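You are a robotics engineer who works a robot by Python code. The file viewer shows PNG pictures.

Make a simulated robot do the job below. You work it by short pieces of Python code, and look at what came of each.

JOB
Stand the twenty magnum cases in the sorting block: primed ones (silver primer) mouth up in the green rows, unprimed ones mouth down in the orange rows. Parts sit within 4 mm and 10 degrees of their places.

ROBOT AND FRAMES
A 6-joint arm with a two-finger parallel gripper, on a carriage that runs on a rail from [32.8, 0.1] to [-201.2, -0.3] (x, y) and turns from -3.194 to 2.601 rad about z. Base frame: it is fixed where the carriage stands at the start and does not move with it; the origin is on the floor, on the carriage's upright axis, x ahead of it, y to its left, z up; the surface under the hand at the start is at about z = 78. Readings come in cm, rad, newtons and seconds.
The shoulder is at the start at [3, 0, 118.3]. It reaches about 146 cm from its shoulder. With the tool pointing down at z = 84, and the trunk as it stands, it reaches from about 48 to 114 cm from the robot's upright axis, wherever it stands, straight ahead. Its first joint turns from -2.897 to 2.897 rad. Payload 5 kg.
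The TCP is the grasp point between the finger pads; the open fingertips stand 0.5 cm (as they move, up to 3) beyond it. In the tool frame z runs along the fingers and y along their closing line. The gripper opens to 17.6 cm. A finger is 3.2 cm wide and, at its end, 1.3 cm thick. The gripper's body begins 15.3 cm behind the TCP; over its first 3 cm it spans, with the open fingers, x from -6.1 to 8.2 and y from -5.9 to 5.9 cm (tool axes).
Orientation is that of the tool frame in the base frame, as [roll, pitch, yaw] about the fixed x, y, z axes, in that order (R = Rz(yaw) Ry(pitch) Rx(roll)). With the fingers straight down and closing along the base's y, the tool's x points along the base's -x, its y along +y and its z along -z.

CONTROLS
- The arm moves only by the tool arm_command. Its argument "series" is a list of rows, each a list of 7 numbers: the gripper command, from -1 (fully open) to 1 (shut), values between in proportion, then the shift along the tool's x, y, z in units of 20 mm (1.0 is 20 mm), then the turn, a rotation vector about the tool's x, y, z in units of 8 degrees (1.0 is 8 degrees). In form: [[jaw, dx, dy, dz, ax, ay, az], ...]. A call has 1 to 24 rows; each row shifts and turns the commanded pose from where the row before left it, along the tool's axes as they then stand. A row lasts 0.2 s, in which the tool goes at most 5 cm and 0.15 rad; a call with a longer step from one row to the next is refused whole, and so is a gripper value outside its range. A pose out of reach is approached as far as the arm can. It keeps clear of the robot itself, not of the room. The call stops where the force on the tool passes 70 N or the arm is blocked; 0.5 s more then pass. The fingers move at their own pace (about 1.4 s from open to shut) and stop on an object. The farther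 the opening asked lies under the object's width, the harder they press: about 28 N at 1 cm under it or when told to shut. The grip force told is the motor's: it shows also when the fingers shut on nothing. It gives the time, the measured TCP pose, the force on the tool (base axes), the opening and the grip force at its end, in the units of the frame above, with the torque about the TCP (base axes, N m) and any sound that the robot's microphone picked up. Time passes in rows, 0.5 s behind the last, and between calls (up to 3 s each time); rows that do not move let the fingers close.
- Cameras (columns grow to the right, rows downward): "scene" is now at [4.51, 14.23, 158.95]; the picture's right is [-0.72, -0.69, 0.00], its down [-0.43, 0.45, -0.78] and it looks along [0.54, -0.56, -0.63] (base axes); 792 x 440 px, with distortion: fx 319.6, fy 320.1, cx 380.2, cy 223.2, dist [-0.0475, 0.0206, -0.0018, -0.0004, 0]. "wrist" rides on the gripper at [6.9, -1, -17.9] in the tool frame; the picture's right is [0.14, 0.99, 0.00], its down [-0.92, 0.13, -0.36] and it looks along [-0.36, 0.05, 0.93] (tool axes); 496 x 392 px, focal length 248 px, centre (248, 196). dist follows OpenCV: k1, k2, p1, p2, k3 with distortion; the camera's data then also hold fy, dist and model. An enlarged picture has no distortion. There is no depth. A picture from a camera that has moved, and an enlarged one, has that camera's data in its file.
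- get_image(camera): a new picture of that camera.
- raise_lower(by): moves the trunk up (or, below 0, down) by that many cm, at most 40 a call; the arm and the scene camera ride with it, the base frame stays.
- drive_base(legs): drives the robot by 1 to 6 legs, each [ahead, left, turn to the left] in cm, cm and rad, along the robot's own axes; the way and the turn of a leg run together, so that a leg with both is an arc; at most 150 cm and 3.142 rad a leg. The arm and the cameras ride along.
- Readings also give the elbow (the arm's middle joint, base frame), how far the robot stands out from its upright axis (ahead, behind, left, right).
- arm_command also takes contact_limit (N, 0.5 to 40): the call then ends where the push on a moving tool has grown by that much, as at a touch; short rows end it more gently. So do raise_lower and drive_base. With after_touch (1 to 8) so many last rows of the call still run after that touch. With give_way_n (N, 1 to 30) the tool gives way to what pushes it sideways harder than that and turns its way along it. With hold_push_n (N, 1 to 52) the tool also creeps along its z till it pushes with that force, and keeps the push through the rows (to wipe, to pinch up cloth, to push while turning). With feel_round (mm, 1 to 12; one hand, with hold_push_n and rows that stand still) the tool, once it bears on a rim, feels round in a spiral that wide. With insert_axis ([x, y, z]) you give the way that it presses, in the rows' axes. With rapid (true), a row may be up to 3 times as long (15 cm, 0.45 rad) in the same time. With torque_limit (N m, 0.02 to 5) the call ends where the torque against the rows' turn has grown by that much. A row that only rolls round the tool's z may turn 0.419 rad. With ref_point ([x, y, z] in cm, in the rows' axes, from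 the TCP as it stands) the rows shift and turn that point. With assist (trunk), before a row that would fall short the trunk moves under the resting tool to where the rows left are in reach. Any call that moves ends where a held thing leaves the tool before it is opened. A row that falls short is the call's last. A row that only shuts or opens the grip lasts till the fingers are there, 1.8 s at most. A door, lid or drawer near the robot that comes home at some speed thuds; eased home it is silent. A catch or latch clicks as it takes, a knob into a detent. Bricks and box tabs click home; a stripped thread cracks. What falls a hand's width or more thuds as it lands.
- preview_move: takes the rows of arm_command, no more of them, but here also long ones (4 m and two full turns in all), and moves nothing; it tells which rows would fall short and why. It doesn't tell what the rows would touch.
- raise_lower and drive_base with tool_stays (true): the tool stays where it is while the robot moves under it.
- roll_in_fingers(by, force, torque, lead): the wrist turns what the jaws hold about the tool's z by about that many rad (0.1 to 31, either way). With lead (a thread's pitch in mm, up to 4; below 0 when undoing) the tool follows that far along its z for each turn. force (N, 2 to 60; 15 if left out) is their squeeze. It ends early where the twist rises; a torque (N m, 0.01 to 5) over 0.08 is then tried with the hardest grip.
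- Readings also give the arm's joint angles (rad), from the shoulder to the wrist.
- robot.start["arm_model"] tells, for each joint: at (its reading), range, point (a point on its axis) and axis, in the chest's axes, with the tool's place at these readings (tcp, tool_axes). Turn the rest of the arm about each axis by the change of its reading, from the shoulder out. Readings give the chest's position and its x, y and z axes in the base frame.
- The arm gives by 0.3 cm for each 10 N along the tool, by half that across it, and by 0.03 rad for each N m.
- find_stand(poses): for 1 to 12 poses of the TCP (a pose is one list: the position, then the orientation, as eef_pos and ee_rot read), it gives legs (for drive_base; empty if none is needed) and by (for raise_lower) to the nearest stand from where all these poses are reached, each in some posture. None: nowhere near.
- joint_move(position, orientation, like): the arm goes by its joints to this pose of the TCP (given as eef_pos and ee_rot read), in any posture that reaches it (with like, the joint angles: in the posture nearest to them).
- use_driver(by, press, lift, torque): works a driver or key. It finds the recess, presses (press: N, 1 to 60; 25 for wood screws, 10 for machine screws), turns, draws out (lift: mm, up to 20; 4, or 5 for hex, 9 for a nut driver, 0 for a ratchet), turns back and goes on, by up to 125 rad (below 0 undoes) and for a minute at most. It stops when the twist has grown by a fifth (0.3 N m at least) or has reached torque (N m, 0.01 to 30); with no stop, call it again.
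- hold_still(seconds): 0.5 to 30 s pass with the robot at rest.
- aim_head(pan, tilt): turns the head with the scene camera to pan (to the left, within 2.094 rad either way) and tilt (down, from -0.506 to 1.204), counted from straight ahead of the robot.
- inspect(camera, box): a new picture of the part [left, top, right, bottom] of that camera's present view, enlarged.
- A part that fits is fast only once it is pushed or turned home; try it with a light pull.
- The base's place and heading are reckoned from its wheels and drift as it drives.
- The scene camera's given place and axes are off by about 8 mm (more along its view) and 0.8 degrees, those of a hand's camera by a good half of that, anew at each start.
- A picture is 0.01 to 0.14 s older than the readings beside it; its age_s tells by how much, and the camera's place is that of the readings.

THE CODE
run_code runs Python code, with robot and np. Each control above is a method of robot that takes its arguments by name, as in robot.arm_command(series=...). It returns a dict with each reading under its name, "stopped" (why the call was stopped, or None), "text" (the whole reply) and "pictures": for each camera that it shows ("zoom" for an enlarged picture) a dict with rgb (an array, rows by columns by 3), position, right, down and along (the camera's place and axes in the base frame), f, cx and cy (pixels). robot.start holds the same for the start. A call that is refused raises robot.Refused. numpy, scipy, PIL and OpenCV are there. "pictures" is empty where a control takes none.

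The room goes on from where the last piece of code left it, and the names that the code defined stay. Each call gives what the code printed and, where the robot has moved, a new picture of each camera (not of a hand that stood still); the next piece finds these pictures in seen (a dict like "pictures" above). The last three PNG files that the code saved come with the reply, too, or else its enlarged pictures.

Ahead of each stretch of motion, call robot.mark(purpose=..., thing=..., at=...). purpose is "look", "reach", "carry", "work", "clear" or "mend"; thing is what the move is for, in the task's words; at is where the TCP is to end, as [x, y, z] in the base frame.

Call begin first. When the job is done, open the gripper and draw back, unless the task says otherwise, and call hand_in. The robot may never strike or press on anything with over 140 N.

Request:
begin()

```text
The code runs in /workdir/runs/start0.
time_s: 0.0
eef_pos: [68.28, 0.97, 105.4]
ee_rot: [3.141, -0.001, 3.141]
ft_force: [-0.1, 1.0, -0.6]
torque: [0.01, -0.01, -0.01]
finger_gap: 17.62
grasp_force: 0.0
joint angles: [-0.016, 0.478, 0.0, 2.028, 0.0, 0.635, 0.016]
elbow: [36.85, 0.37, 173.94]
trunk travel left (down, up): [-15.0, 20.0]
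robot x, y, heading: [-0.01, 0.19, -0.0]
stands out: [74.5, 224.2, 35.2, 24.7]
chest position: [-0.05, 0.06, 118.21]
chest axes: [[1.0, 0.0, 0.0], [0.0, 1.0, 0.0], [0.0, 0.0, 1.0]]
head pan, tilt: [-0.805, 0.677]
at 0 s; pictures: scene, wrist
```

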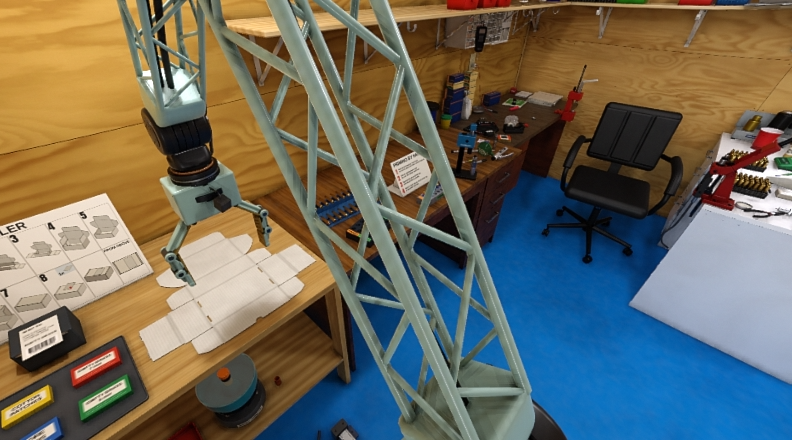

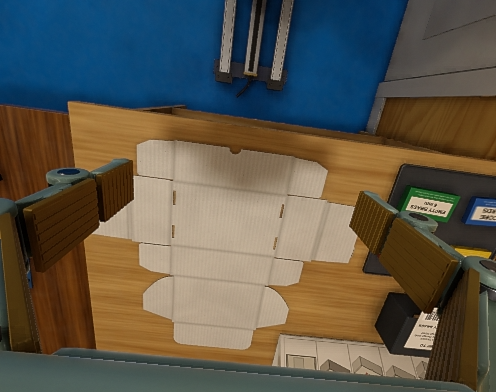

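```python
print({k:v for k,v in robot.start.items() if k not in('pictures','text')})
r=robot.inspect(camera='scene',box=[290,130,470,270])
print(r['pictures'].keys())
print([m for m in dir(robot) if not m.startswith('_')])
```

```text
{'stopped': None, 'time_s': 0.0, 'eef_pos': [68.28, 0.97, 105.4], 'ee_rot': [3.141, -0.001, 3.141], 'ft_force': [-0.1, 1.0, -0.6], 'torque': [0.01, -0.01, -0.01], 'finger_gap': 17.62, 'grasp_force': 0.0, 'joint angles': [-0.016, 0.478, 0.0, 2.028, 0.0, 0.635, 0.016], 'elbow': [36.85, 0.37, 173.94], 'trunk travel left (down, up)': [-15.0, 20.0], 'robot x, y, heading': [-0.01, 0.19, -0.0], 'stands out': [74.5, 224.2, 35.2, 24.7], 'chest position': [-0.05, 0.06, 118.21], 'chest axes': [[1.0, 0.0, 0.0], [0.0, 1.0, 0.0], [0.0, 0.0, 1.0]], 'head pan, tilt': [-0.805, 0.677], 'arm_model': {'at': [-0.01518, 0.47805, 0.0, 2.0286, -0.00017, 0.63513, 0.01536], 'range': [[-2.86234, 2.86234], [-1.46608, 2.05949], [0.0, 0.0], [0.03491, 2.56563], [-2.86234, 2.86234], [-2.00713, 2.00713], [-3.00197, 3.00197]], 'point': [[3.0, 0.0, -17.8], [3.0, 0.0, 0.0], [11.96, 0.14, 17.3], [36.88, 0.52, 55.61], [49.43, 0.71, 46.16], [68.4, 1.0, 20.41], [68.4, 1.0, 13.41]], 'axis': [[0.0, 0.0, -1.0], [-0.0153, 0.9999, 0.0], [0.0, 0.0, 0.0], [-0.0153, 0.9999, 0.0], [0.5931, 0.0091, -0.8051], [-0.0154, 0.9999, -0.0001], [0.0, -0.0001, -1.0]], 'slides': [False, False, False, False, False, False, False], 'tcp': [68.4, 1.0, -12.89], 'tool_axes': [[-1.0, -0.0001, 0.0], [-0.0001, 1.0, -0.0001], [0.0, -0.0001, -1.0]]}}
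dict_keys(['zoom'])
['Refused', 'start']
at 0 s; pictures: 002_zoom.png
```

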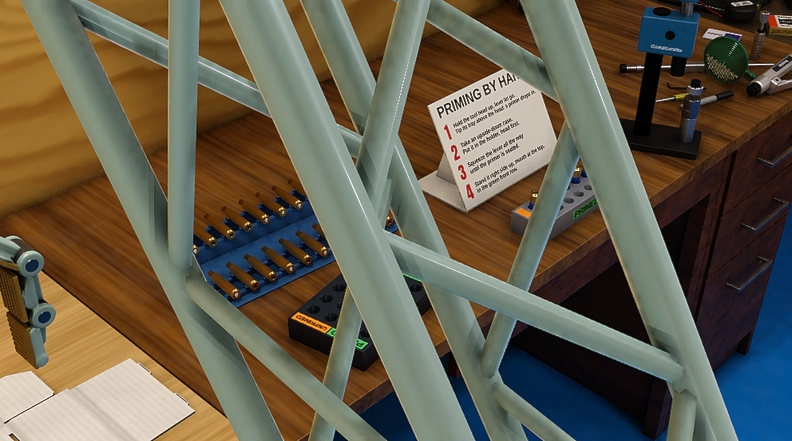

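```python
import cv2, PIL.Image as I
def save(p,name):
    I.fromarray(p['rgb'] if isinstance(p,dict) else p).save(name)
sc=robot.start['pictures']['scene']
print({k:v for k,v in sc.items() if k!='rgb'})
print({k:v for k,v in robot.start['pictures']['wrist'].items() if k!='rgb'})
a=robot.inspect(camera='scene',box=[310,160,410,250])['pictures']['zoom']
print({k:v for k,v in a.items() if k!='rgb'},a['rgb'].shape)
b=robot.inspect(camera='scene',box=[370,135,470,205])['pictures']['zoom']
```

```text
{'position': array([  4.51,  14.23, 158.95]), 'right': array([-0.721, -0.693,  0.   ]), 'down': array([-0.4345,  0.452 , -0.7791]), 'along': array([ 0.5399, -0.5617, -0.627 ]), 'f': 319.6, 'cx': 380.2, 'cy': 223.2, 'fy': 320.1, 'dist': array([-0.0475,  0.0206, -0.0018, -0.0004,  0.    ]), 'model': 'radial', 'age_s': 0.045}
{'position': array([6.1610e+01, 1.0000e-02, 1.2343e+02]), 'right': array([-0.1379,  0.9905, -0.0012]), 'down': array([0.9232, 0.1289, 0.3621]), 'along': array([ 0.3588,  0.0488, -0.9321]), 'f': 247.9, 'cx': 248.0, 'cy': 196.0, 'age_s': 0.017}
{'position': array([  4.51,  14.23, 158.95]), 'right': array([-0.721, -0.693,  0.   ]), 'down': array([-0.4345,  0.452 , -0.7791]), 'along': array([ 0.5399, -0.5617, -0.627 ]), 'f': 1563.5, 'cx': 495.1, 'cy': 309.4, 'age_s': 0.045} (441, 792, 3)
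at 0 s; pictures: 003_zoom.png, 004_zoom.png
```

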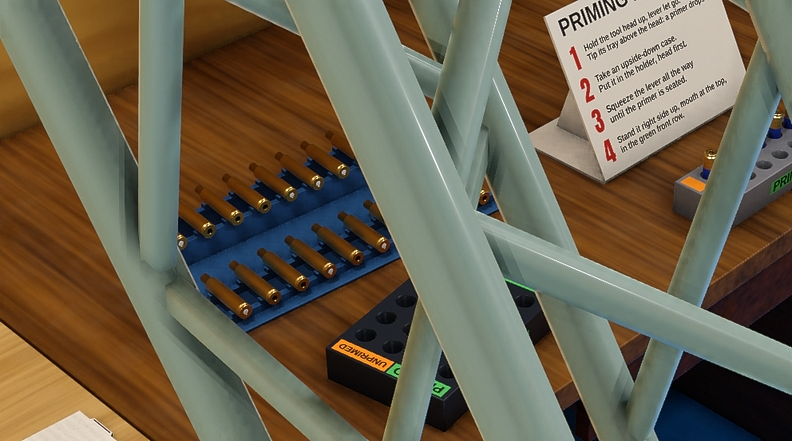

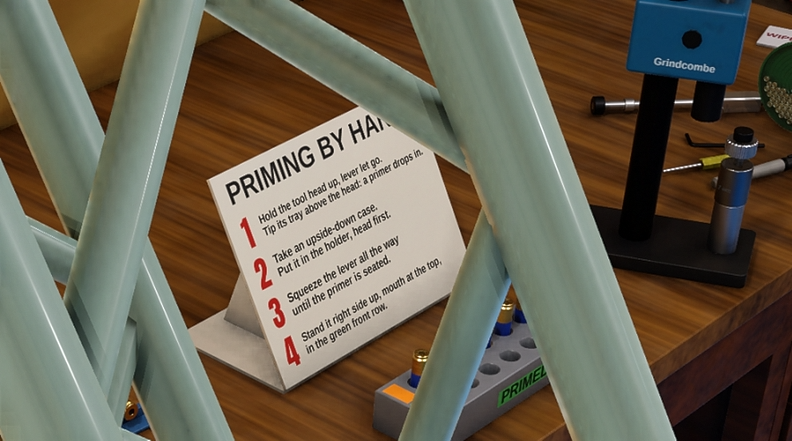

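```python
from scipy.spatial.transform import Rotation as Rot
np.set_printoptions(precision=3,suppress=True,linewidth=150)
def ray(p,uv):
    uv=np.atleast_2d(np.array(uv,float))
    fy=p.get('fy',p['f'])
    if 'dist' in p:
        K=np.array([[p['f'],0,p['cx']],[0,fy,p['cy']],[0,0,1]])
        n=cv2.undistortPoints(uv.reshape(-1,1,2),K,np.array(p['dist'])).reshape(-1,2)
    else:
        n=np.c_[(uv[:,0]-p['cx'])/p['f'],(uv[:,1]-p['cy'])/fy]
    return n[:,:1]*p['right']+n[:,1:]*p['down']+p['along']
def onz(p,uv,z):
    d=ray(p,uv); t=(z-p['position'][2])/d[:,2]
    return p['position']+d*t[:,None]
def proj(p,X):
    X=np.atleast_2d(np.array(X,float))-p['position']
    c=np.c_[X@p['right'],X@p['down'],X@p['along']]
    fy=p.get('fy',p['f'])
    if 'dist' in p:
        K=np.array([[p['f'],0,p['cx']],[0,fy,p['cy']],[0,0,1]])
        return cv2.projectPoints(c,np.zeros(3),np.zeros(3),K,np.array(p['dist']))[0].reshape(-1,2)
    return np.c_[c[:,0]/c[:,2]*p['f']+p['cx'],c[:,1]/c[:,2]*fy+p['cy']]
print('tray',onz(a,[[247,332],[497,208],[190,262]],76))
print('bases',onz(a,[[245,312],[274,298],[302,284],[330,271],[357,258],[383,245],[485,197],[182,243],[209,230],[236,218],[264,207]],78))
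print('mouth',onz(a,[[205,278],[234,264]],78))
print('block',onz(a,[[327,378],[445,430]],76),onz(a,[[327,347],[445,398],[535,290]],79))
print('edge',onz(a,[[560,400],[780,235]],76))
print('sign',onz(a,[[605,182],[530,137]],76))
print('wall',onz(a,[[0,140],[110,92]],76))
print('bench corner',onz(sc,[[330,265],[240,208]],78))
```

```text
tray [[ 88.729 -43.629  76.   ]
 [ 86.126 -70.934  76.   ]
 [ 99.886 -46.283  76.   ]]
bases [[ 88.837 -43.761  78.   ]
 [ 88.549 -46.614  78.   ]
 [ 88.314 -49.473  78.   ]
 [ 87.969 -52.305  78.   ]
 [ 87.678 -55.139  78.   ]
 [ 87.444 -57.974  78.   ]
 [ 86.141 -69.375  78.   ]
 [100.293 -46.031  78.   ]
 [100.131 -48.862  78.   ]
 [ 99.845 -51.66   78.   ]
 [ 99.367 -54.478  78.   ]]
mouth [[ 94.868 -44.322  78.   ]
 [ 94.641 -47.261  78.   ]]
block [[ 79.578 -44.404  76.   ]
 [ 68.433 -46.692  76.   ]] [[ 79.66  -44.744  79.   ]
 [ 68.644 -46.985  79.   ]
 [ 72.747 -61.532  79.   ]]
edge [[ 64.339 -55.407  76.   ]
 [ 64.86  -85.532  76.   ]]
sign [[ 81.735 -81.045  76.   ]
 [ 92.155 -81.891  76.   ]]
wall [[129.15  -45.58   76.   ]
 [128.919 -58.355  76.   ]]
bench corner [[ 70.743 -29.454  78.   ]
 [125.162 -23.743  78.   ]]
at 0 s; pictures: none, as the robot has not moved
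```

```python
def onx(p,uv,x):
    d=ray(p,uv); t=(x-p['position'][0])/d[:,0]
    return p['position']+d*t[:,None]
print('bracket/shelf',onx(sc,[[262,85],[240,35],[415,45],[400,20]],129))
print(onx(sc,[[270,36],[420,18]],104))
robot.mark(purpose='reach',thing='magnum cases in the tray',at=[83,-43,105.4])
h=-0.7
r=robot.drive_base(legs=[[0,0,h],[30*np.cos(h),-30*np.sin(h),0]])
print(r['text'])
r=robot.aim_head(pan=-0.2,tilt=0.85)
print(r['text'])
```

```text
bracket/shelf [[ 129.     -48.028  123.169]
 [ 129.     -43.778  141.013]
 [ 129.    -143.392  125.617]
 [ 129.    -129.907  138.679]]
[[ 104.     -41.411  143.327]
 [ 104.    -114.131  142.512]]
time_s: 4.1
eef_pos: [83.01, -43.13, 105.43]
ee_rot: [-3.141, 0.0, 2.445]
ft_force: [0.6, 1.2, 0.7]
torque: [-0.03, 0.05, 0.0]
finger_gap: 17.62
grasp_force: 0.0
joint angles: [-0.016, 0.478, 0.0, 2.028, -0.002, 0.635, 0.016]
elbow: [58.39, -23.22, 173.95]
trunk travel left (down, up): [-15.0, 20.0]
robot x, y, heading: [30.4, 0.18, -0.698]
stands out: [74.5, 203.1, 35.3, 173.8]
chest position: [29.83, -0.01, 118.36]
chest axes: [[0.7666, -0.6421, 0.0001], [0.6421, 0.7666, -0.0001], [0.0, 0.0001, 1.0]]
head pan, tilt: [-0.805, 0.677]
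time_s: 5.5
eef_pos: [82.94, -43.02, 105.44]
ee_rot: [-3.141, 0.0, 2.445]
ft_force: [-0.8, -0.6, 0.5]
torque: [-0.03, 0.0, 0.02]
finger_gap: 17.62
grasp_force: 0.0
joint angles: [-0.016, 0.478, 0.0, 2.028, 0.0, 0.635, 0.016]
elbow: [58.78, -23.0, 173.96]
trunk travel left (down, up): [-15.0, 20.0]
robot x, y, heading: [29.52, 0.18, -0.7]
stands out: [74.5, 203.2, 34.6, 173.9]
chest position: [29.93, 0.08, 118.44]
chest axes: [[0.7666, -0.6421, 0.0], [0.6421, 0.7666, 0.0], [0.0, 0.0, 1.0]]
head pan, tilt: [-0.199, 0.85]
at 5 s; pictures: scene, wrist
```

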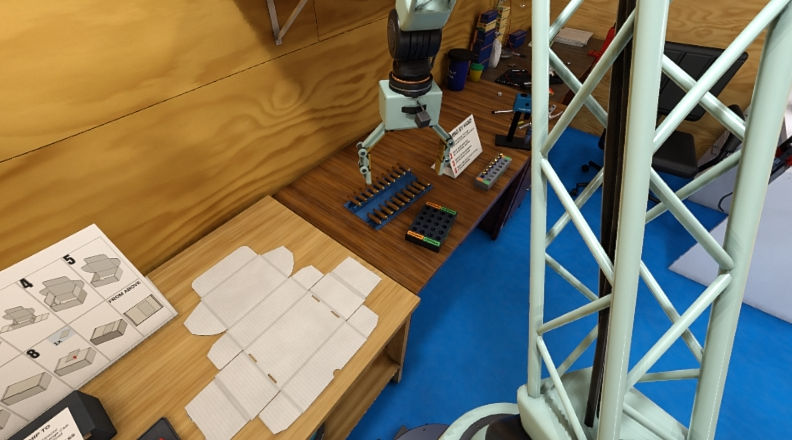

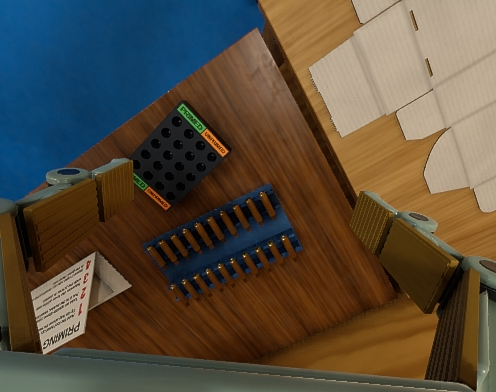

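```python
def Z(cam,box): return robot.inspect(camera=cam,box=box)['pictures']['zoom']
st0=r
S_tray=Z('scene',[335,160,445,235])
S_blk=Z('scene',[385,195,475,255])
W_blk=Z('wrist',[115,95,245,215])
W_tray=Z('wrist',[135,175,310,310])
W0=seen['wrist'];S0=seen['scene']
save(S_tray,'a.png');save(S_blk,'b.png');save(W_blk,'c.png')
for p in (S_tray,S_blk,W_blk,W_tray): print({k:v for k,v in p.items() if k!='rgb'},p['rgb'].shape)
```

```text
{'position': array([ 47.21,  10.82, 157.41]), 'right': array([-0.781, -0.624,  0.   ]), 'down': array([-0.469,  0.587, -0.66 ]), 'along': array([ 0.412, -0.516, -0.751]), 'f': 1875.8, 'cx': 338.0, 'cy': 371.1, 'age_s': 0.023} (441, 792, 3)
{'position': array([ 47.21,  10.82, 157.41]), 'right': array([-0.781, -0.624,  0.   ]), 'down': array([-0.469,  0.587, -0.66 ]), 'along': array([ 0.412, -0.516, -0.751]), 'f': 2340.7, 'cx': 29.3, 'cy': 206.4, 'age_s': 0.023} (441, 792, 3)
{'position': array([ 77.33, -39.41, 123.41]), 'right': array([ 0.529,  0.848, -0.001]), 'down': array([ 0.791, -0.493,  0.362]), 'along': array([ 0.307, -0.193, -0.932]), 'f': 809.8, 'cx': 470.1, 'cy': 329.9, 'age_s': 0.028} (392, 496, 3)
{'position': array([ 77.33, -39.41, 123.41]), 'right': array([ 0.529,  0.848, -0.001]), 'down': array([ 0.791, -0.493,  0.362]), 'along': array([ 0.307, -0.193, -0.932]), 'f': 702.6, 'cx': 320.3, 'cy': 64.2, 'age_s': 0.028} (392, 496, 3)
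at 5 s; pictures: a.png, b.png, c.png
```

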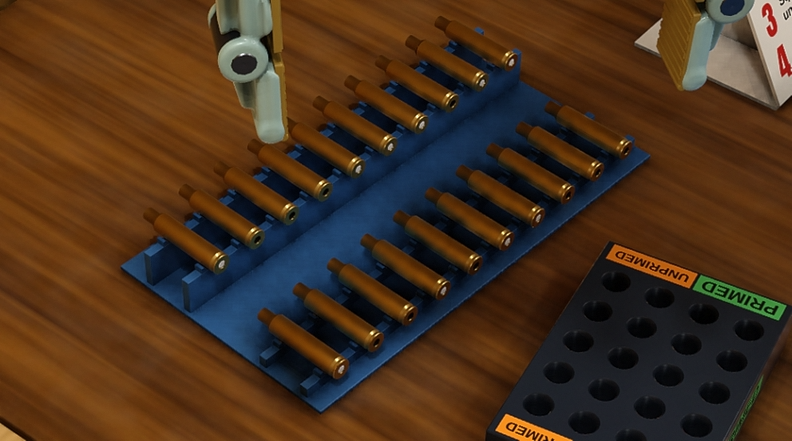

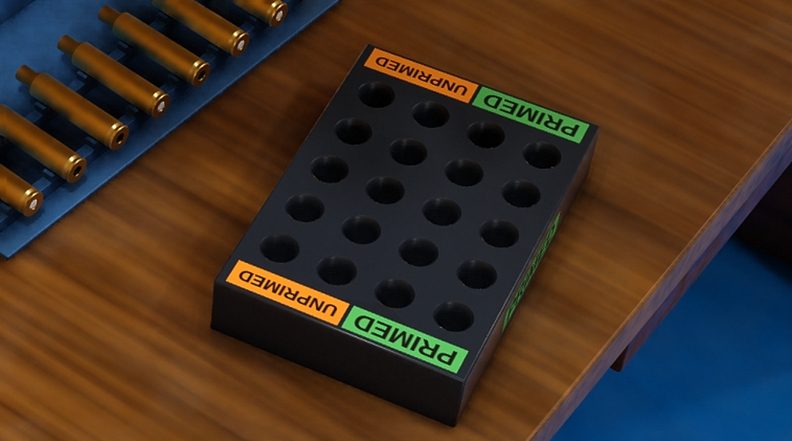

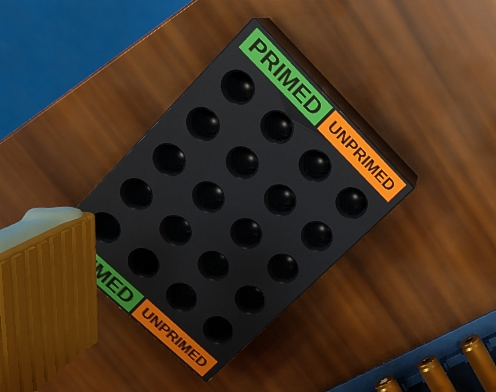

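```python
A1=Z('scene',[340,185,400,232]); A2=Z('scene',[380,160,440,207])
def up(p,box,s):
    im=I.fromarray(p['rgb']).crop(box); return np.array(im.resize((im.width*s,im.height*s),I.BICUBIC))
save(up(S_tray,(130,120,440,420),3),'a.png');save(up(S_tray,(340,0,660,320),3),'b.png');save(up(W_tray,(0,0,496,392),2),'c.png')
print(A1['f'],A2['f'])
```

```text
2998.5 2993.1
at 5 s; pictures: a.png, b.png, c.png
```

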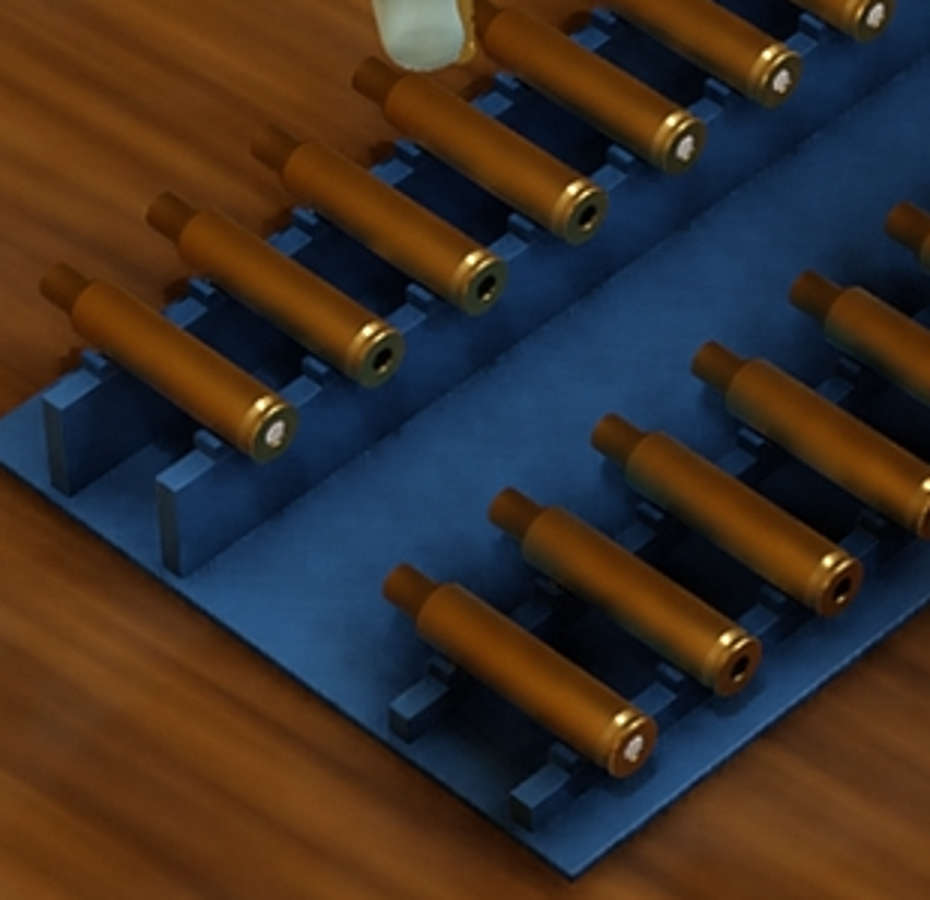

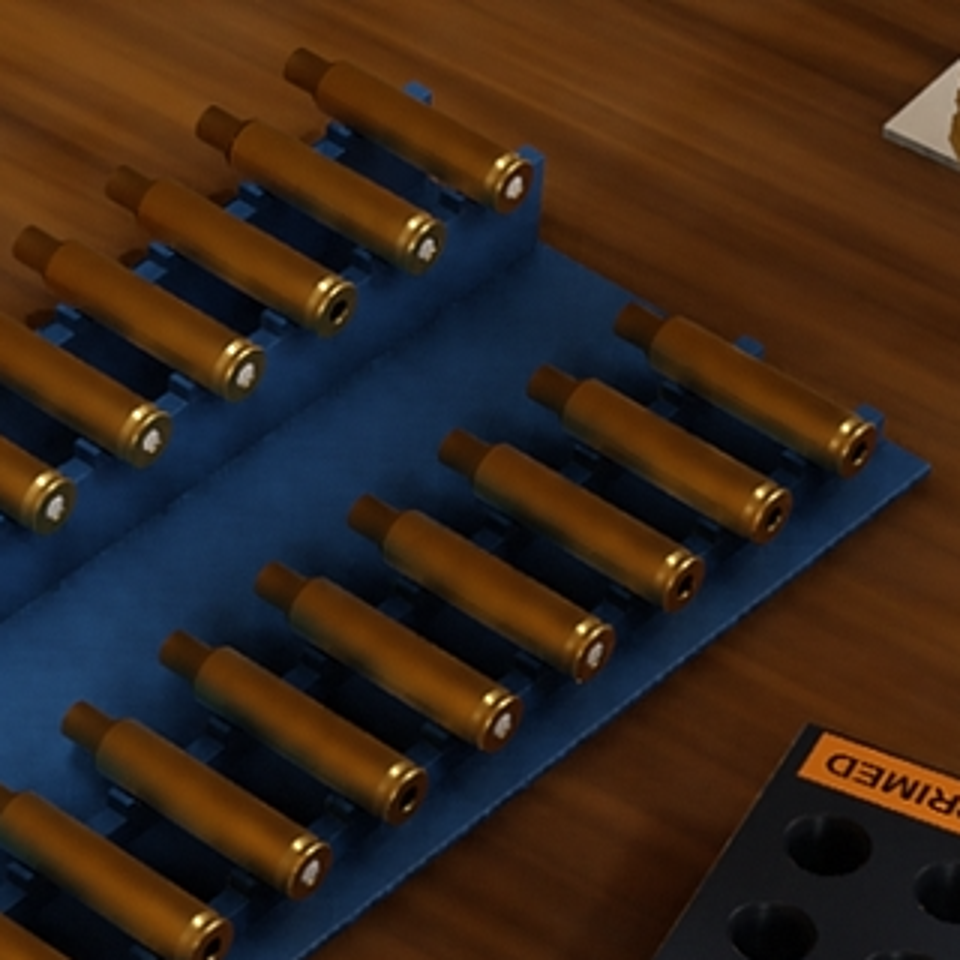

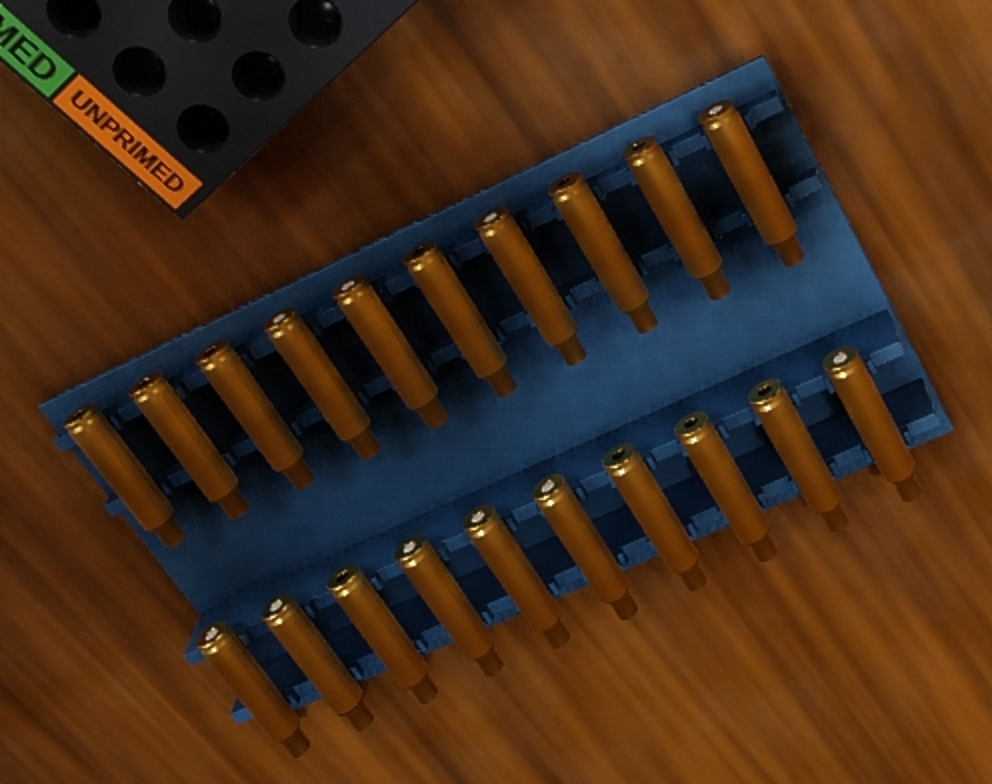

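```python
def tri(obs):
    A=np.zeros((3,3));b=np.zeros(3)
    for p,uv in obs:
        d=ray(p,uv)[0];d/=np.linalg.norm(d);M=np.eye(3)-np.outer(d,d);A+=M;b+=M@p['position']
    X=np.linalg.solve(A,b)
    return X,[np.round(proj(p,X)[0]-uv,1) for p,uv in obs]
def un(l,s,o): return (np.array(l,float)+.5)/s-.5+np.array(o)
sb=np.r_[un([(275,433),(381,357),(485,286),(586,214),(685,147)],3,(130,120)),un([(151,440),(245,374),(337,310),(427,249),(514,187)],3,(340,0))]
sf=np.r_[un([(633,747),(738,665),(841,588)],3,(130,120)),un([(310,873),(406,798),(502,724),(594,654),(684,584),(772,517),(859,451)],3,(340,0))]
wf=un([(716,109),(642,145),(566,181),(492,216),(420,250),(349,285),(281,317),(212,350),(146,381),(80,413)],2,(0,0))
wb=un([(840,356),(765,389),(692,421),(620,453),(548,484),(479,515),(410,546),(343,576),(277,606),(211,634)],2,(0,0))
for s_,w_ in ((sf,wf),(sb,wb)):
    for i in range(10): print(i,*tri([(S_tray,s_[i]),(W_tray,w_[i])]))
# holes: row 0 = nearest robot (green), col 0 = +y end
sh=np.array([[(453,317),(477,275),(499,233),(521,193),(542,155)],[(395,293),(418,251),(441,211),(463,172),(485,134)],[(336,270),(361,229),(385,190),(408,151),(430,114)],[(279,248),(304,208),(329,169),(352,131),(376,95)]],float)
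wh=np.array([[(237,87),(203,124),(169,159),(136,193),(104,227)],[(277,126),(242,162),(208,196),(175,230),(143,263)],[(315,164),(280,199),(246,233),(213,265),(181,297)],[(351,202),(317,235),(283,268),(249,299),(217,329)]],float)
for i in range(4):
    for j in range(5): print(i,j,*tri([(S_blk,sh[i,j]),(W_blk,wh[i,j])]))
```

```text
0 [ 94.045 -47.148  73.163] [array([-9.9, -4.2]), array([-6.6, -5.4])]
1 [ 93.92  -50.4    72.856] [array([-9.9, -3.8]), array([-6.6, -5.2])]
2 [ 93.92  -53.934  72.131] [array([-9.4, -3.2]), array([-6.3, -4.6])]
3 [ 93.959 -57.565  71.326] [array([-8.5, -2.4]), array([-5.8, -3.8])]
4 [ 93.986 -61.244  70.582] [array([-7.4, -1.7]), array([-5.1, -3. ])]
5 [ 94.09  -65.164  69.676] [array([-6.6, -1.1]), array([-4.7, -2.4])]
6 [ 94.136 -69.042  68.813] [array([-5.5, -0.5]), array([-4. , -1.7])]
7 [ 94.29  -73.276  67.72 ] [array([-3.7, -0. ]), array([-2.8, -0.9])]
8 [ 94.365 -77.453  66.745] [array([-2.1,  0.2]), array([-1.6, -0.3])]
9 [ 94.532 -81.978  65.562] [array([-0.3,  0.1]), array([-0.2,  0. ])]
0 [104.112 -47.814  75.66 ] [array([-11.9,  -9.6]), array([-7.6, -9.8])]
1 [104.088 -51.114  75.28 ] [array([-11.8,  -9.1]), array([-7.4, -9.4])]
2 [104.109 -54.484  74.764] [array([-11.9,  -8.8]), array([-7.5, -9.3])]
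3 [104.188 -57.971  74.208] [array([-11.9,  -8.3]), array([-7.4, -9. ])]
4 [104.45 -61.76  73.25] [array([-11.7,  -7.7]), array([-7.2, -8.4])]
5 [104.752 -65.639  72.297] [array([-11.6,  -7.1]), array([-7.2, -7.9])]
6 [105.275 -69.944  70.966] [array([-11.3,  -6.2]), array([-7. , -7.2])]
7 [105.924 -74.557  69.395] [array([-10.9,  -5.3]), array([-6.8, -6.3])]
8 [106.964 -79.923  67.133] [array([-10.4,  -4.2]), array([-6.5, -5.4])]
9 [108.18  -85.882  64.507] [array([-8.7, -2.6]), array([-5.6, -3.7])]
0 0 [ 73.484 -52.996  74.373] [array([ 1.6, -0.2]), array([1.2, 0.5])]
0 1 [ 74.062 -56.135  73.963] [array([ 1.7, -0.2]), array([1.3, 0.5])]
0 2 [ 74.632 -59.222  73.75 ] [array([ 3. , -0.6]), array([2.5, 0.6])]
0 3 [ 75.194 -62.381  73.447] [array([ 4.1, -1.1]), array([3.5, 0.7])]
0 4 [ 75.813 -65.708  72.939] [array([ 5.4, -1.7]), array([4.7, 0.6])]
1 0 [ 76.394 -52.444  74.371] [array([-1.3,  0.2]), array([-1. , -0.2])]
1 1 [ 77.024 -55.598  73.971] [array([0. , 0.1]), array([0. , 0.1])]
1 2 [ 77.615 -58.771  73.565] [array([ 1.3, -0.1]), array([1. , 0.4])]
1 3 [ 78.269 -62.076  73.05 ] [array([ 2.6, -0.5]), array([2.1, 0.5])]
1 4 [ 78.926 -65.457  72.518] [array([ 3.7, -0.9]), array([3. , 0.6])]
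2 0 [ 79.342 -51.902  74.318] [array([-2.8,  0.1]), array([-2.1, -0.7])]
2 1 [ 79.985 -55.116  73.829] [array([-2.3,  0.2]), array([-1.7, -0.5])]
2 2 [ 80.662 -58.441  73.199] [array([-1.4,  0.2]), array([-1.1, -0.2])]
2 3 [ 81.298 -61.692  72.789] [array([-0.2,  0.1]), array([-0.1,  0.1])]
2 4 [ 82.022 -65.149  72.126] [array([ 1.2, -0.2]), array([0.9, 0.3])]
3 0 [ 82.331 -51.487  74.094] [array([-4.8, -0.2]), array([-3.4, -1.4])]
3 1 [ 82.985 -54.617  73.658] [array([-4.3, -0.1]), array([-3.1, -1.2])]
3 2 [ 83.695 -57.957  73.043] [array([-3.8,  0.1]), array([-2.7, -0.9])]
3 3 [ 84.384 -61.317  72.48 ] [array([-1.6,  0.1]), array([-1.2, -0.3])]
3 4 [ 85.077 -64.768  71.812] [array([-0.9,  0.1]), array([-0.7, -0.1])]
at 5 s; pictures: none, as the robot has not moved
```

```python
G1=Z('scene',[335,120,415,195]); G2=Z('scene',[350,20,470,185])
Wr=Z('wrist',[235,178,310,270])
save(G1,'a.png');save(G2,'b.png');save(up(Wr,(0,0,496,392),2),'c.png')
print(G1['f'],G2['f'],Wr['f'])
```

```text
1871.5 839.2 1056.3
at 5 s; pictures: a.png, b.png, c.png
```

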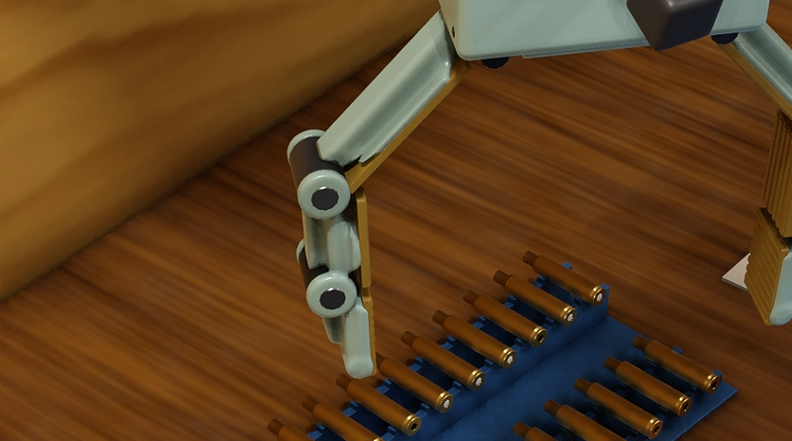

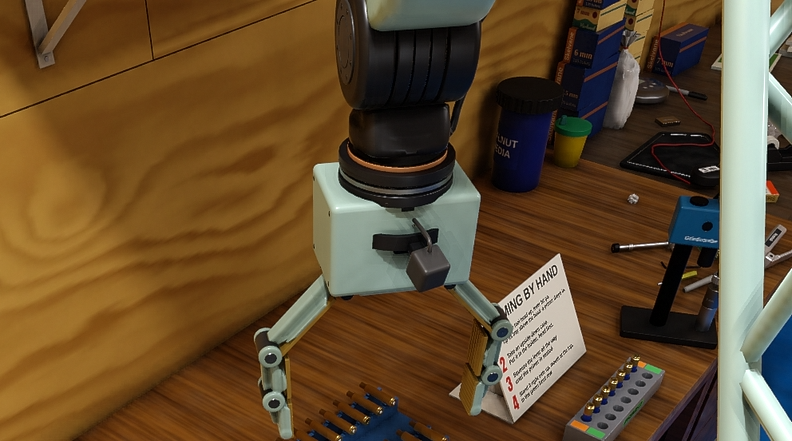

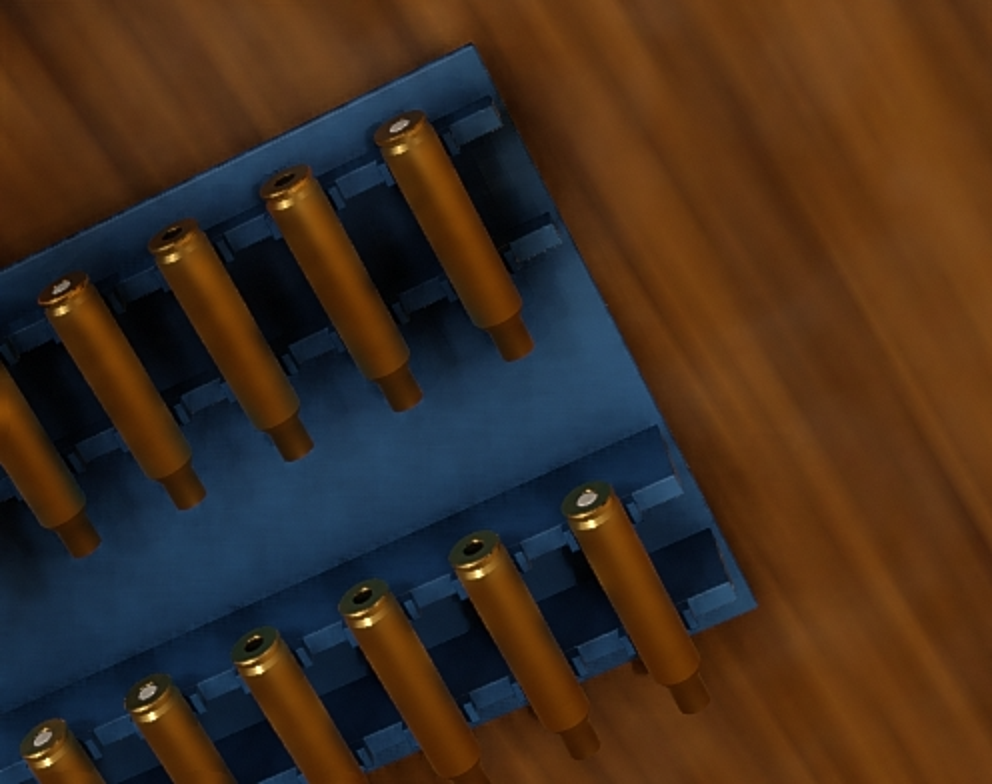

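```python
from scipy.optimize import least_squares
def Rm(p): return np.c_[p['right'],p['down'],p['along']]
def corr(p,d):
    # d: 3 translation (cm, camera axes), 3 rotation (rad, camera axes)
    q=dict(p); R=Rm(p); U,_,Vt=np.linalg.svd(R); R=U@Vt
    q['position']=p['position']+R@d[:3]; R2=R@Rot.from_rotvec(d[3:6]).as_matrix()
    q['right'],q['down'],q['along']=R2.T
    return q
save(up(a,(160,140,420,340),4),'a.png')
```

```text
at 5 s; pictures: a.png
```

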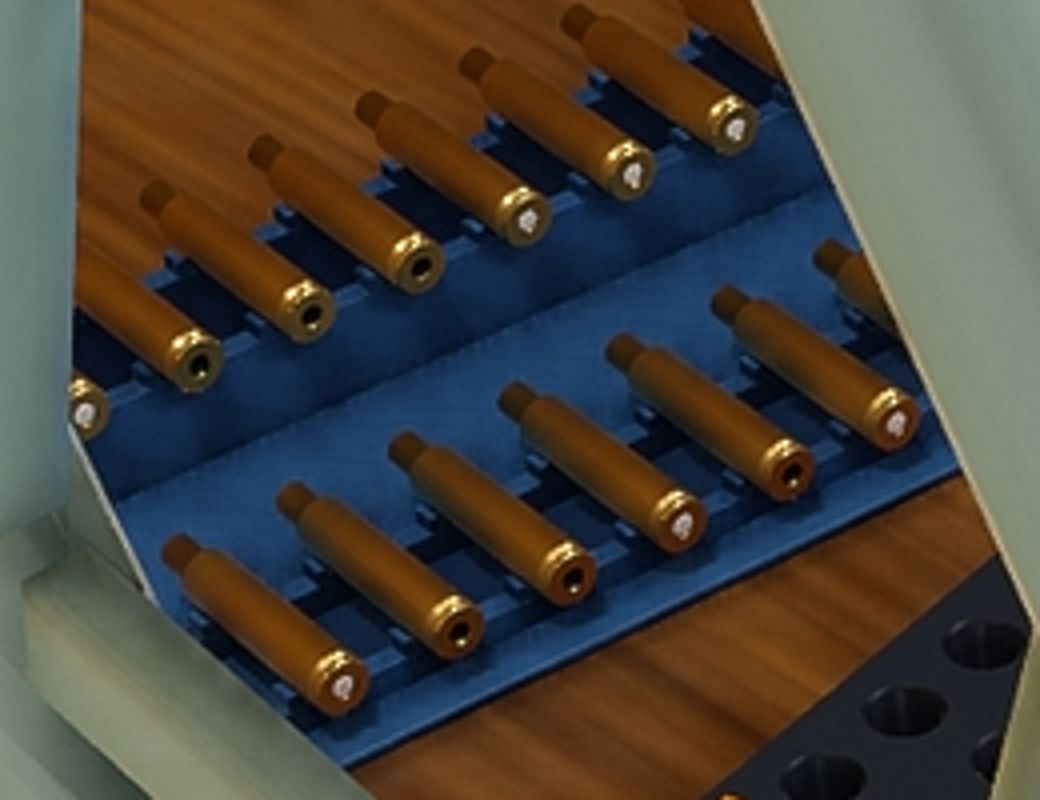

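```python
af=un([(343,687),(459,631),(573,578),(682,524),(792,473),(896,424)],4,(160,140))
ab=un([(85,415),(199,364),(312,315),(421,266),(528,220),(632,175),(736,130)],4,(160,140))
ah=un([(985,643),(906,711)],4,(160,140))
def heads(t,row):
    x,y,zf,zb,yaw,pit,dr=t
    u=np.array([np.cos(yaw),np.sin(yaw),0]);v=np.array([np.sin(yaw),-np.cos(yaw),0])
    return np.array([x,y,zb if row else zf])+row*dr*u+np.arange(10)[:,None]*pit*v
def holes(b):
    x,y,z,yaw,pr,pc=b
    u=np.array([np.cos(yaw),np.sin(yaw),0]);v=np.array([np.sin(yaw),-np.cos(yaw),0])
    return np.array([x,y,z])+np.arange(4)[:,None,None]*pr*u+np.arange(5)[None,:,None]*pc*v
def res(x):
    ds,dw,t,b,d0=x[:6],x[6:12],x[12:19],x[19:25],x[25:31]
    o=[]
    F,B,H=heads(t,0),heads(t,1),holes(b)
    p=corr(S_tray,ds); o+=[proj(p,F)-sf,proj(p,B)-sb]
    p=corr(W_tray,dw); o+=[proj(p,F)-wf,proj(p,B)-wb]
    o+=[proj(corr(S_blk,ds),H.reshape(-1,3))-sh.reshape(-1,2),proj(corr(W_blk,dw),H.reshape(-1,3))-wh.reshape(-1,2)]
    p=corr(corr(a,ds),d0); o+=[proj(p,F[:6])-af,proj(p,B[:7])-ab]
    o=[k.ravel()/0.5 for k in o]
    o+=[ds[:3]/[.5,.5,.8],ds[3:]/0.01,dw[:3]/.35,dw[3:]/0.006,d0[:3]/.3,d0[3:]/0.003]
    return np.concatenate(o)
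x0=np.r_[np.zeros(12),90,-45,76,78,-0.08,3,10,72,-52,77,0.2,2.9,2.9,np.zeros(6)]
s=least_squares(res,x0); x=s.x; cov=np.linalg.inv(s.jac.T@s.jac); sd=np.sqrt(np.diag(cov))
for n,sl in (('ds',slice(0,6)),('dw',slice(6,12)),('tray',slice(12,19)),('blk',slice(19,25)),('d0',slice(25,31))): print(n,x[sl],sd[sl])
print(np.sqrt(np.mean(s.fun**2)))
print(s.fun[:80].reshape(-1,2).T*.5)
```

```text
ds [-0.164  0.087 -0.58   0.02  -0.003 -0.007] [0.351 0.329 0.586 0.002 0.003 0.004]
dw [-0.126  0.042  0.103  0.004  0.006  0.004] [0.302 0.306 0.319 0.003 0.003 0.004]
tray [ 93.12  -46.047  77.599  79.387  -0.085   2.971   9.888] [0.383 0.36  0.513 0.51  0.005 0.025 0.086]
blk [ 73.813 -51.46   78.968   0.184   2.782   2.789] [0.339 0.365 0.504 0.004 0.024 0.024]
d0 [-0.138 -0.044  0.106  0.    -0.     0.001] [0.244 0.234 0.25  0.002 0.002 0.002]
0.6399208159332427
[[-0.109 -0.117 -0.365 -0.153  0.22  -0.215 -0.095 -0.059 -0.078 -0.461 -0.093  0.072  0.01   0.087  0.002  0.117  0.13   0.066 -0.048  0.146  0.141
  -0.951 -0.319  0.019  0.041  0.23  -0.434  0.032 -0.389 -0.213  0.298  0.263 -0.078 -0.245  0.244 -0.128  0.121 -0.025 -0.083  0.434]
 [-0.089  0.426 -0.03  -0.484 -0.294  0.181 -0.08   0.233  0.1    0.168 -0.291  0.34  -0.073  0.446 -0.125 -0.14   0.048  0.086 -0.377 -0.025 -0.415
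  -0.155 -0.242 -0.168  0.079 -0.494  0.123 -0.063  0.458  0.193  0.016  0.076  0.329  0.286  0.452  0.337 -0.052 -0.208 -0.624 -0.293]]
at 5 s; pictures: none, as the robot has not moved
```

```python
def res2(x): return np.r_[res(x),(x[17]-3.0)/0.01,(x[23]-2.8)/0.01,(x[24]-2.8)/.01]
s=least_squares(res2,x); x=s.x; print(x[12:25],np.sqrt(np.mean(s.fun**2)))
ds,dw,tp,bp=x[:6],x[6:12],x[12:19],x[19:25]
def tframe(X,t=None):
    t=tp if t is None else t
    u=np.array([np.cos(t[4]),np.sin(t[4]),0]);v=np.array([np.sin(t[4]),-np.cos(t[4]),0])
    X=np.atleast_2d(X)-np.array([t[0],t[1],0]); return np.c_[X@u,X@v,X[:,2]]
def onplane(p,uv,P0,n):
    d=ray(p,uv); t=((np.array(P0)-p['position'])@n)/(d@n); return p['position']+d*t[:,None]
pS=corr(S_tray,ds); pW=corr(Wr,dw)
A=lambda l:un(l,3,(130,120)); C=lambda l:un(l,2,(0,0))
# tray corner, rail ends
for nm,s_,w_ in (('corner front',(573,876),(470,44)),('rail1 top near',(531,810),(497,110)),('rail1 top far',(512,797),(501,124)),('rail2 top near',(408,722),(556,229)),('rail2 far',(389,709),(561,243)),('rail3 near',(175,488),(679,478)),('rail3 far',(157,477),(684,493)),('rail4 near',(60,408),(731,585)),('rail4 far',(43,397),(735,599))):
    X,e=tri([(pS,A([s_])[0]),(pW,C([w_])[0])]); print(nm,tframe(X),e)
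v=np.array([np.sin(tp[4]),-np.cos(tp[4]),0])
F=heads(tp,0)
for vv in(-1.5,-1.8,-2.0,-2.2):
    print(vv,tframe(onplane(pS,A([(573,876),(531,810),(512,797),(408,722),(389,709),(175,488),(157,477),(60,408),(43,397),(531,828),(180,574)]),F[0]+vv*v,v))[:,[0,2]].round(2).tolist())
print('mouth, shoulder',tframe(onz(pW,C([(517,352),(499,320),(505,330)]),tp[2])))
print('dia',tframe(onz(pW,C([(421,213),(464,193),(470,315),(516,295),(497,350),(530,336)]),tp[2])))
pB=corr(S_blk,ds)
top=onz(pB,[(215,280),(464,381),(599,125),(370,45)],bp[2]);print('block top',top)
for T,uv in ((top[0],(210,328)),(top[1],(456,425))):
    n=pB['along']*[1,1,0]; print(onplane(pB,[uv],T,n))
p0=corr(S0,ds)
print('wall',onz(p0,[(272,196),(345,150),(440,90)],75.3))
print('desk edge',onz(p0,[(420,293),(530,160)],75.3))
```

```text
[ 93.273 -46.152  77.29   79.087  -0.084   2.991   9.953  73.839 -51.606  78.68    0.184   2.8     2.806] 0.6424540017680601
corner front [[-0.441 -2.143 75.591]] [array([-0.2, -0.1]), array([-0.2, -0.1])]
rail1 top near [[ 0.953 -2.017 76.405]] [array([-1.8, -0.9]), array([-1.9, -1.6])]
rail1 top far [[ 1.414 -1.978 76.346]] [array([-0.6, -0.3]), array([-0.7, -0.6])]
rail2 top near [[ 4.395 -1.986 76.336]] [array([-1.8, -1. ]), array([-1.8, -1.8])]
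rail2 far [[ 4.878 -1.959 76.284]] [array([-0.8, -0.5]), array([-0.8, -0.8])]
rail3 near [[10.798 -2.075 78.485]] [array([-1.1, -0.9]), array([-1.1, -1.4])]
rail3 far [[11.367 -2.014 78.331]] [array([-0.6, -0.5]), array([-0.6, -0.8])]
rail4 near [[14.278 -2.015 78.326]] [array([-0.8, -0.8]), array([-0.9, -1.2])]
rail4 far [[14.853 -1.94  78.165]] [array([-0.4, -0.4]), array([-0.4, -0.6])]
-1.5 [[0.18, 74.57], [1.32, 75.63], [1.85, 75.6], [4.76, 75.59], [5.3, 75.57], [11.4, 77.59], [11.93, 77.53], [14.86, 77.51], [15.38, 77.48], [1.33, 75.09], [11.46, 75.05]]
-1.8 [[-0.12, 75.05], [1.02, 76.1], [1.54, 76.08], [4.44, 76.07], [4.98, 76.04], [11.04, 78.05], [11.57, 77.99], [14.48, 77.98], [15.0, 77.94], [1.03, 75.57], [11.1, 75.53]]
-2.0 [[-0.31, 75.37], [0.82, 76.42], [1.34, 76.4], [4.23, 76.38], [4.76, 76.36], [10.8, 78.36], [11.33, 78.3], [14.22, 78.29], [14.74, 78.25], [0.83, 75.89], [10.86, 75.85]]
-2.2 [[-0.51, 75.69], [0.62, 76.73], [1.14, 76.71], [4.01, 76.7], [4.55, 76.68], [10.56, 78.67], [11.09, 78.61], [13.97, 78.59], [14.49, 78.56], [0.63, 76.2], [10.62, 76.17]]
mouth, shoulder [[ 6.611  0.099 77.29 ]
 [ 5.634  0.122 77.29 ]
 [ 5.942  0.107 77.29 ]]
dia [[ 2.258  0.573 77.29 ]
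 [ 2.264 -0.548 77.29 ]
 [ 5.193  0.686 77.29 ]
 [ 5.221 -0.521 77.29 ]
 [ 6.339  0.507 77.29 ]
 [ 6.365 -0.362 77.29 ]]
block top [[ 83.229 -46.692  78.68 ]
 [ 71.553 -48.815  78.68 ]
 [ 74.789 -66.053  78.68 ]
 [ 86.261 -63.792  78.68 ]]
[[ 83.249 -46.676  75.312]]
[[ 71.489 -48.867  75.556]]
wall [[ 135.268  -32.129   75.3  ]
 [ 134.231  -71.609   75.3  ]
 [ 132.812 -149.15    75.3  ]]
desk edge [[  67.89   -33.162   75.3  ]
 [  67.279 -117.138   75.3  ]]
at 5 s; pictures: none, as the robot has not moved
```

```python
def pose(r): return np.array(r['eef_pos'],float),Rot.from_euler('xyz',r['ee_rot']).as_matrix()
P0_,R0_=pose(st0)
pG=corr(G1,ds)
def tl(X,P=P0_,R=R0_): return (np.atleast_2d(X)-P)@R
for xx in (1.6,1.8):
    print(xx,tl(onplane(pG,[(359,378),(343,365),(374,368),(371,298),(331,297),(306,297),(356,297),(324,197),(298,197),(368,290),(367,200),(452,60)],P0_+R0_[:,0]*xx,R0_[:,0])).round(2))
    print(tl(onplane(pG,[(778,325),(768,318)],P0_+R0_[:,0]*xx,R0_[:,0])).round(2))
Fl=Z('wrist',[30,140,150,250]);Fr=Z('wrist',[340,175,460,285])
save(np.hstack([up(Fl,(0,0,496,392),2),up(Fr,(0,0,496,392),2)]),'a.png')
save(up(G1,(270,110,430,400),4),'b.png')
```

```text
1.6 [[  1.6    9.64   0.34]
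 [  1.6   10.31  -0.5 ]
 [  1.6    8.97  -0.12]
 [  1.6    9.03  -3.9 ]
 [  1.6   10.7   -4.2 ]
 [  1.6   11.73  -4.36]
 [  1.6    9.65  -4.05]
 [  1.6   10.79  -9.15]
 [  1.6   11.82  -9.29]
 [  1.6    9.14  -4.34]
 [  1.6    9.09  -8.78]
 [  1.6    5.73 -14.62]]
[[ 1.6  -9.23  0.34]
 [ 1.6  -8.7  -0.14]]
1.8 [[  1.8    9.67   0.16]
 [  1.8   10.34  -0.67]
 [  1.8    9.01  -0.29]
 [  1.8    9.06  -4.06]
 [  1.8   10.72  -4.36]
 [  1.8   11.75  -4.52]
 [  1.8    9.68  -4.21]
 [  1.8   10.82  -9.29]
 [  1.8   11.84  -9.43]
 [  1.8    9.18  -4.49]
 [  1.8    9.12  -8.92]
 [  1.8    5.77 -14.74]]
[[ 1.8  -9.14  0.16]
 [ 1.8  -8.61 -0.31]]
at 5 s; pictures: a.png, b.png
```

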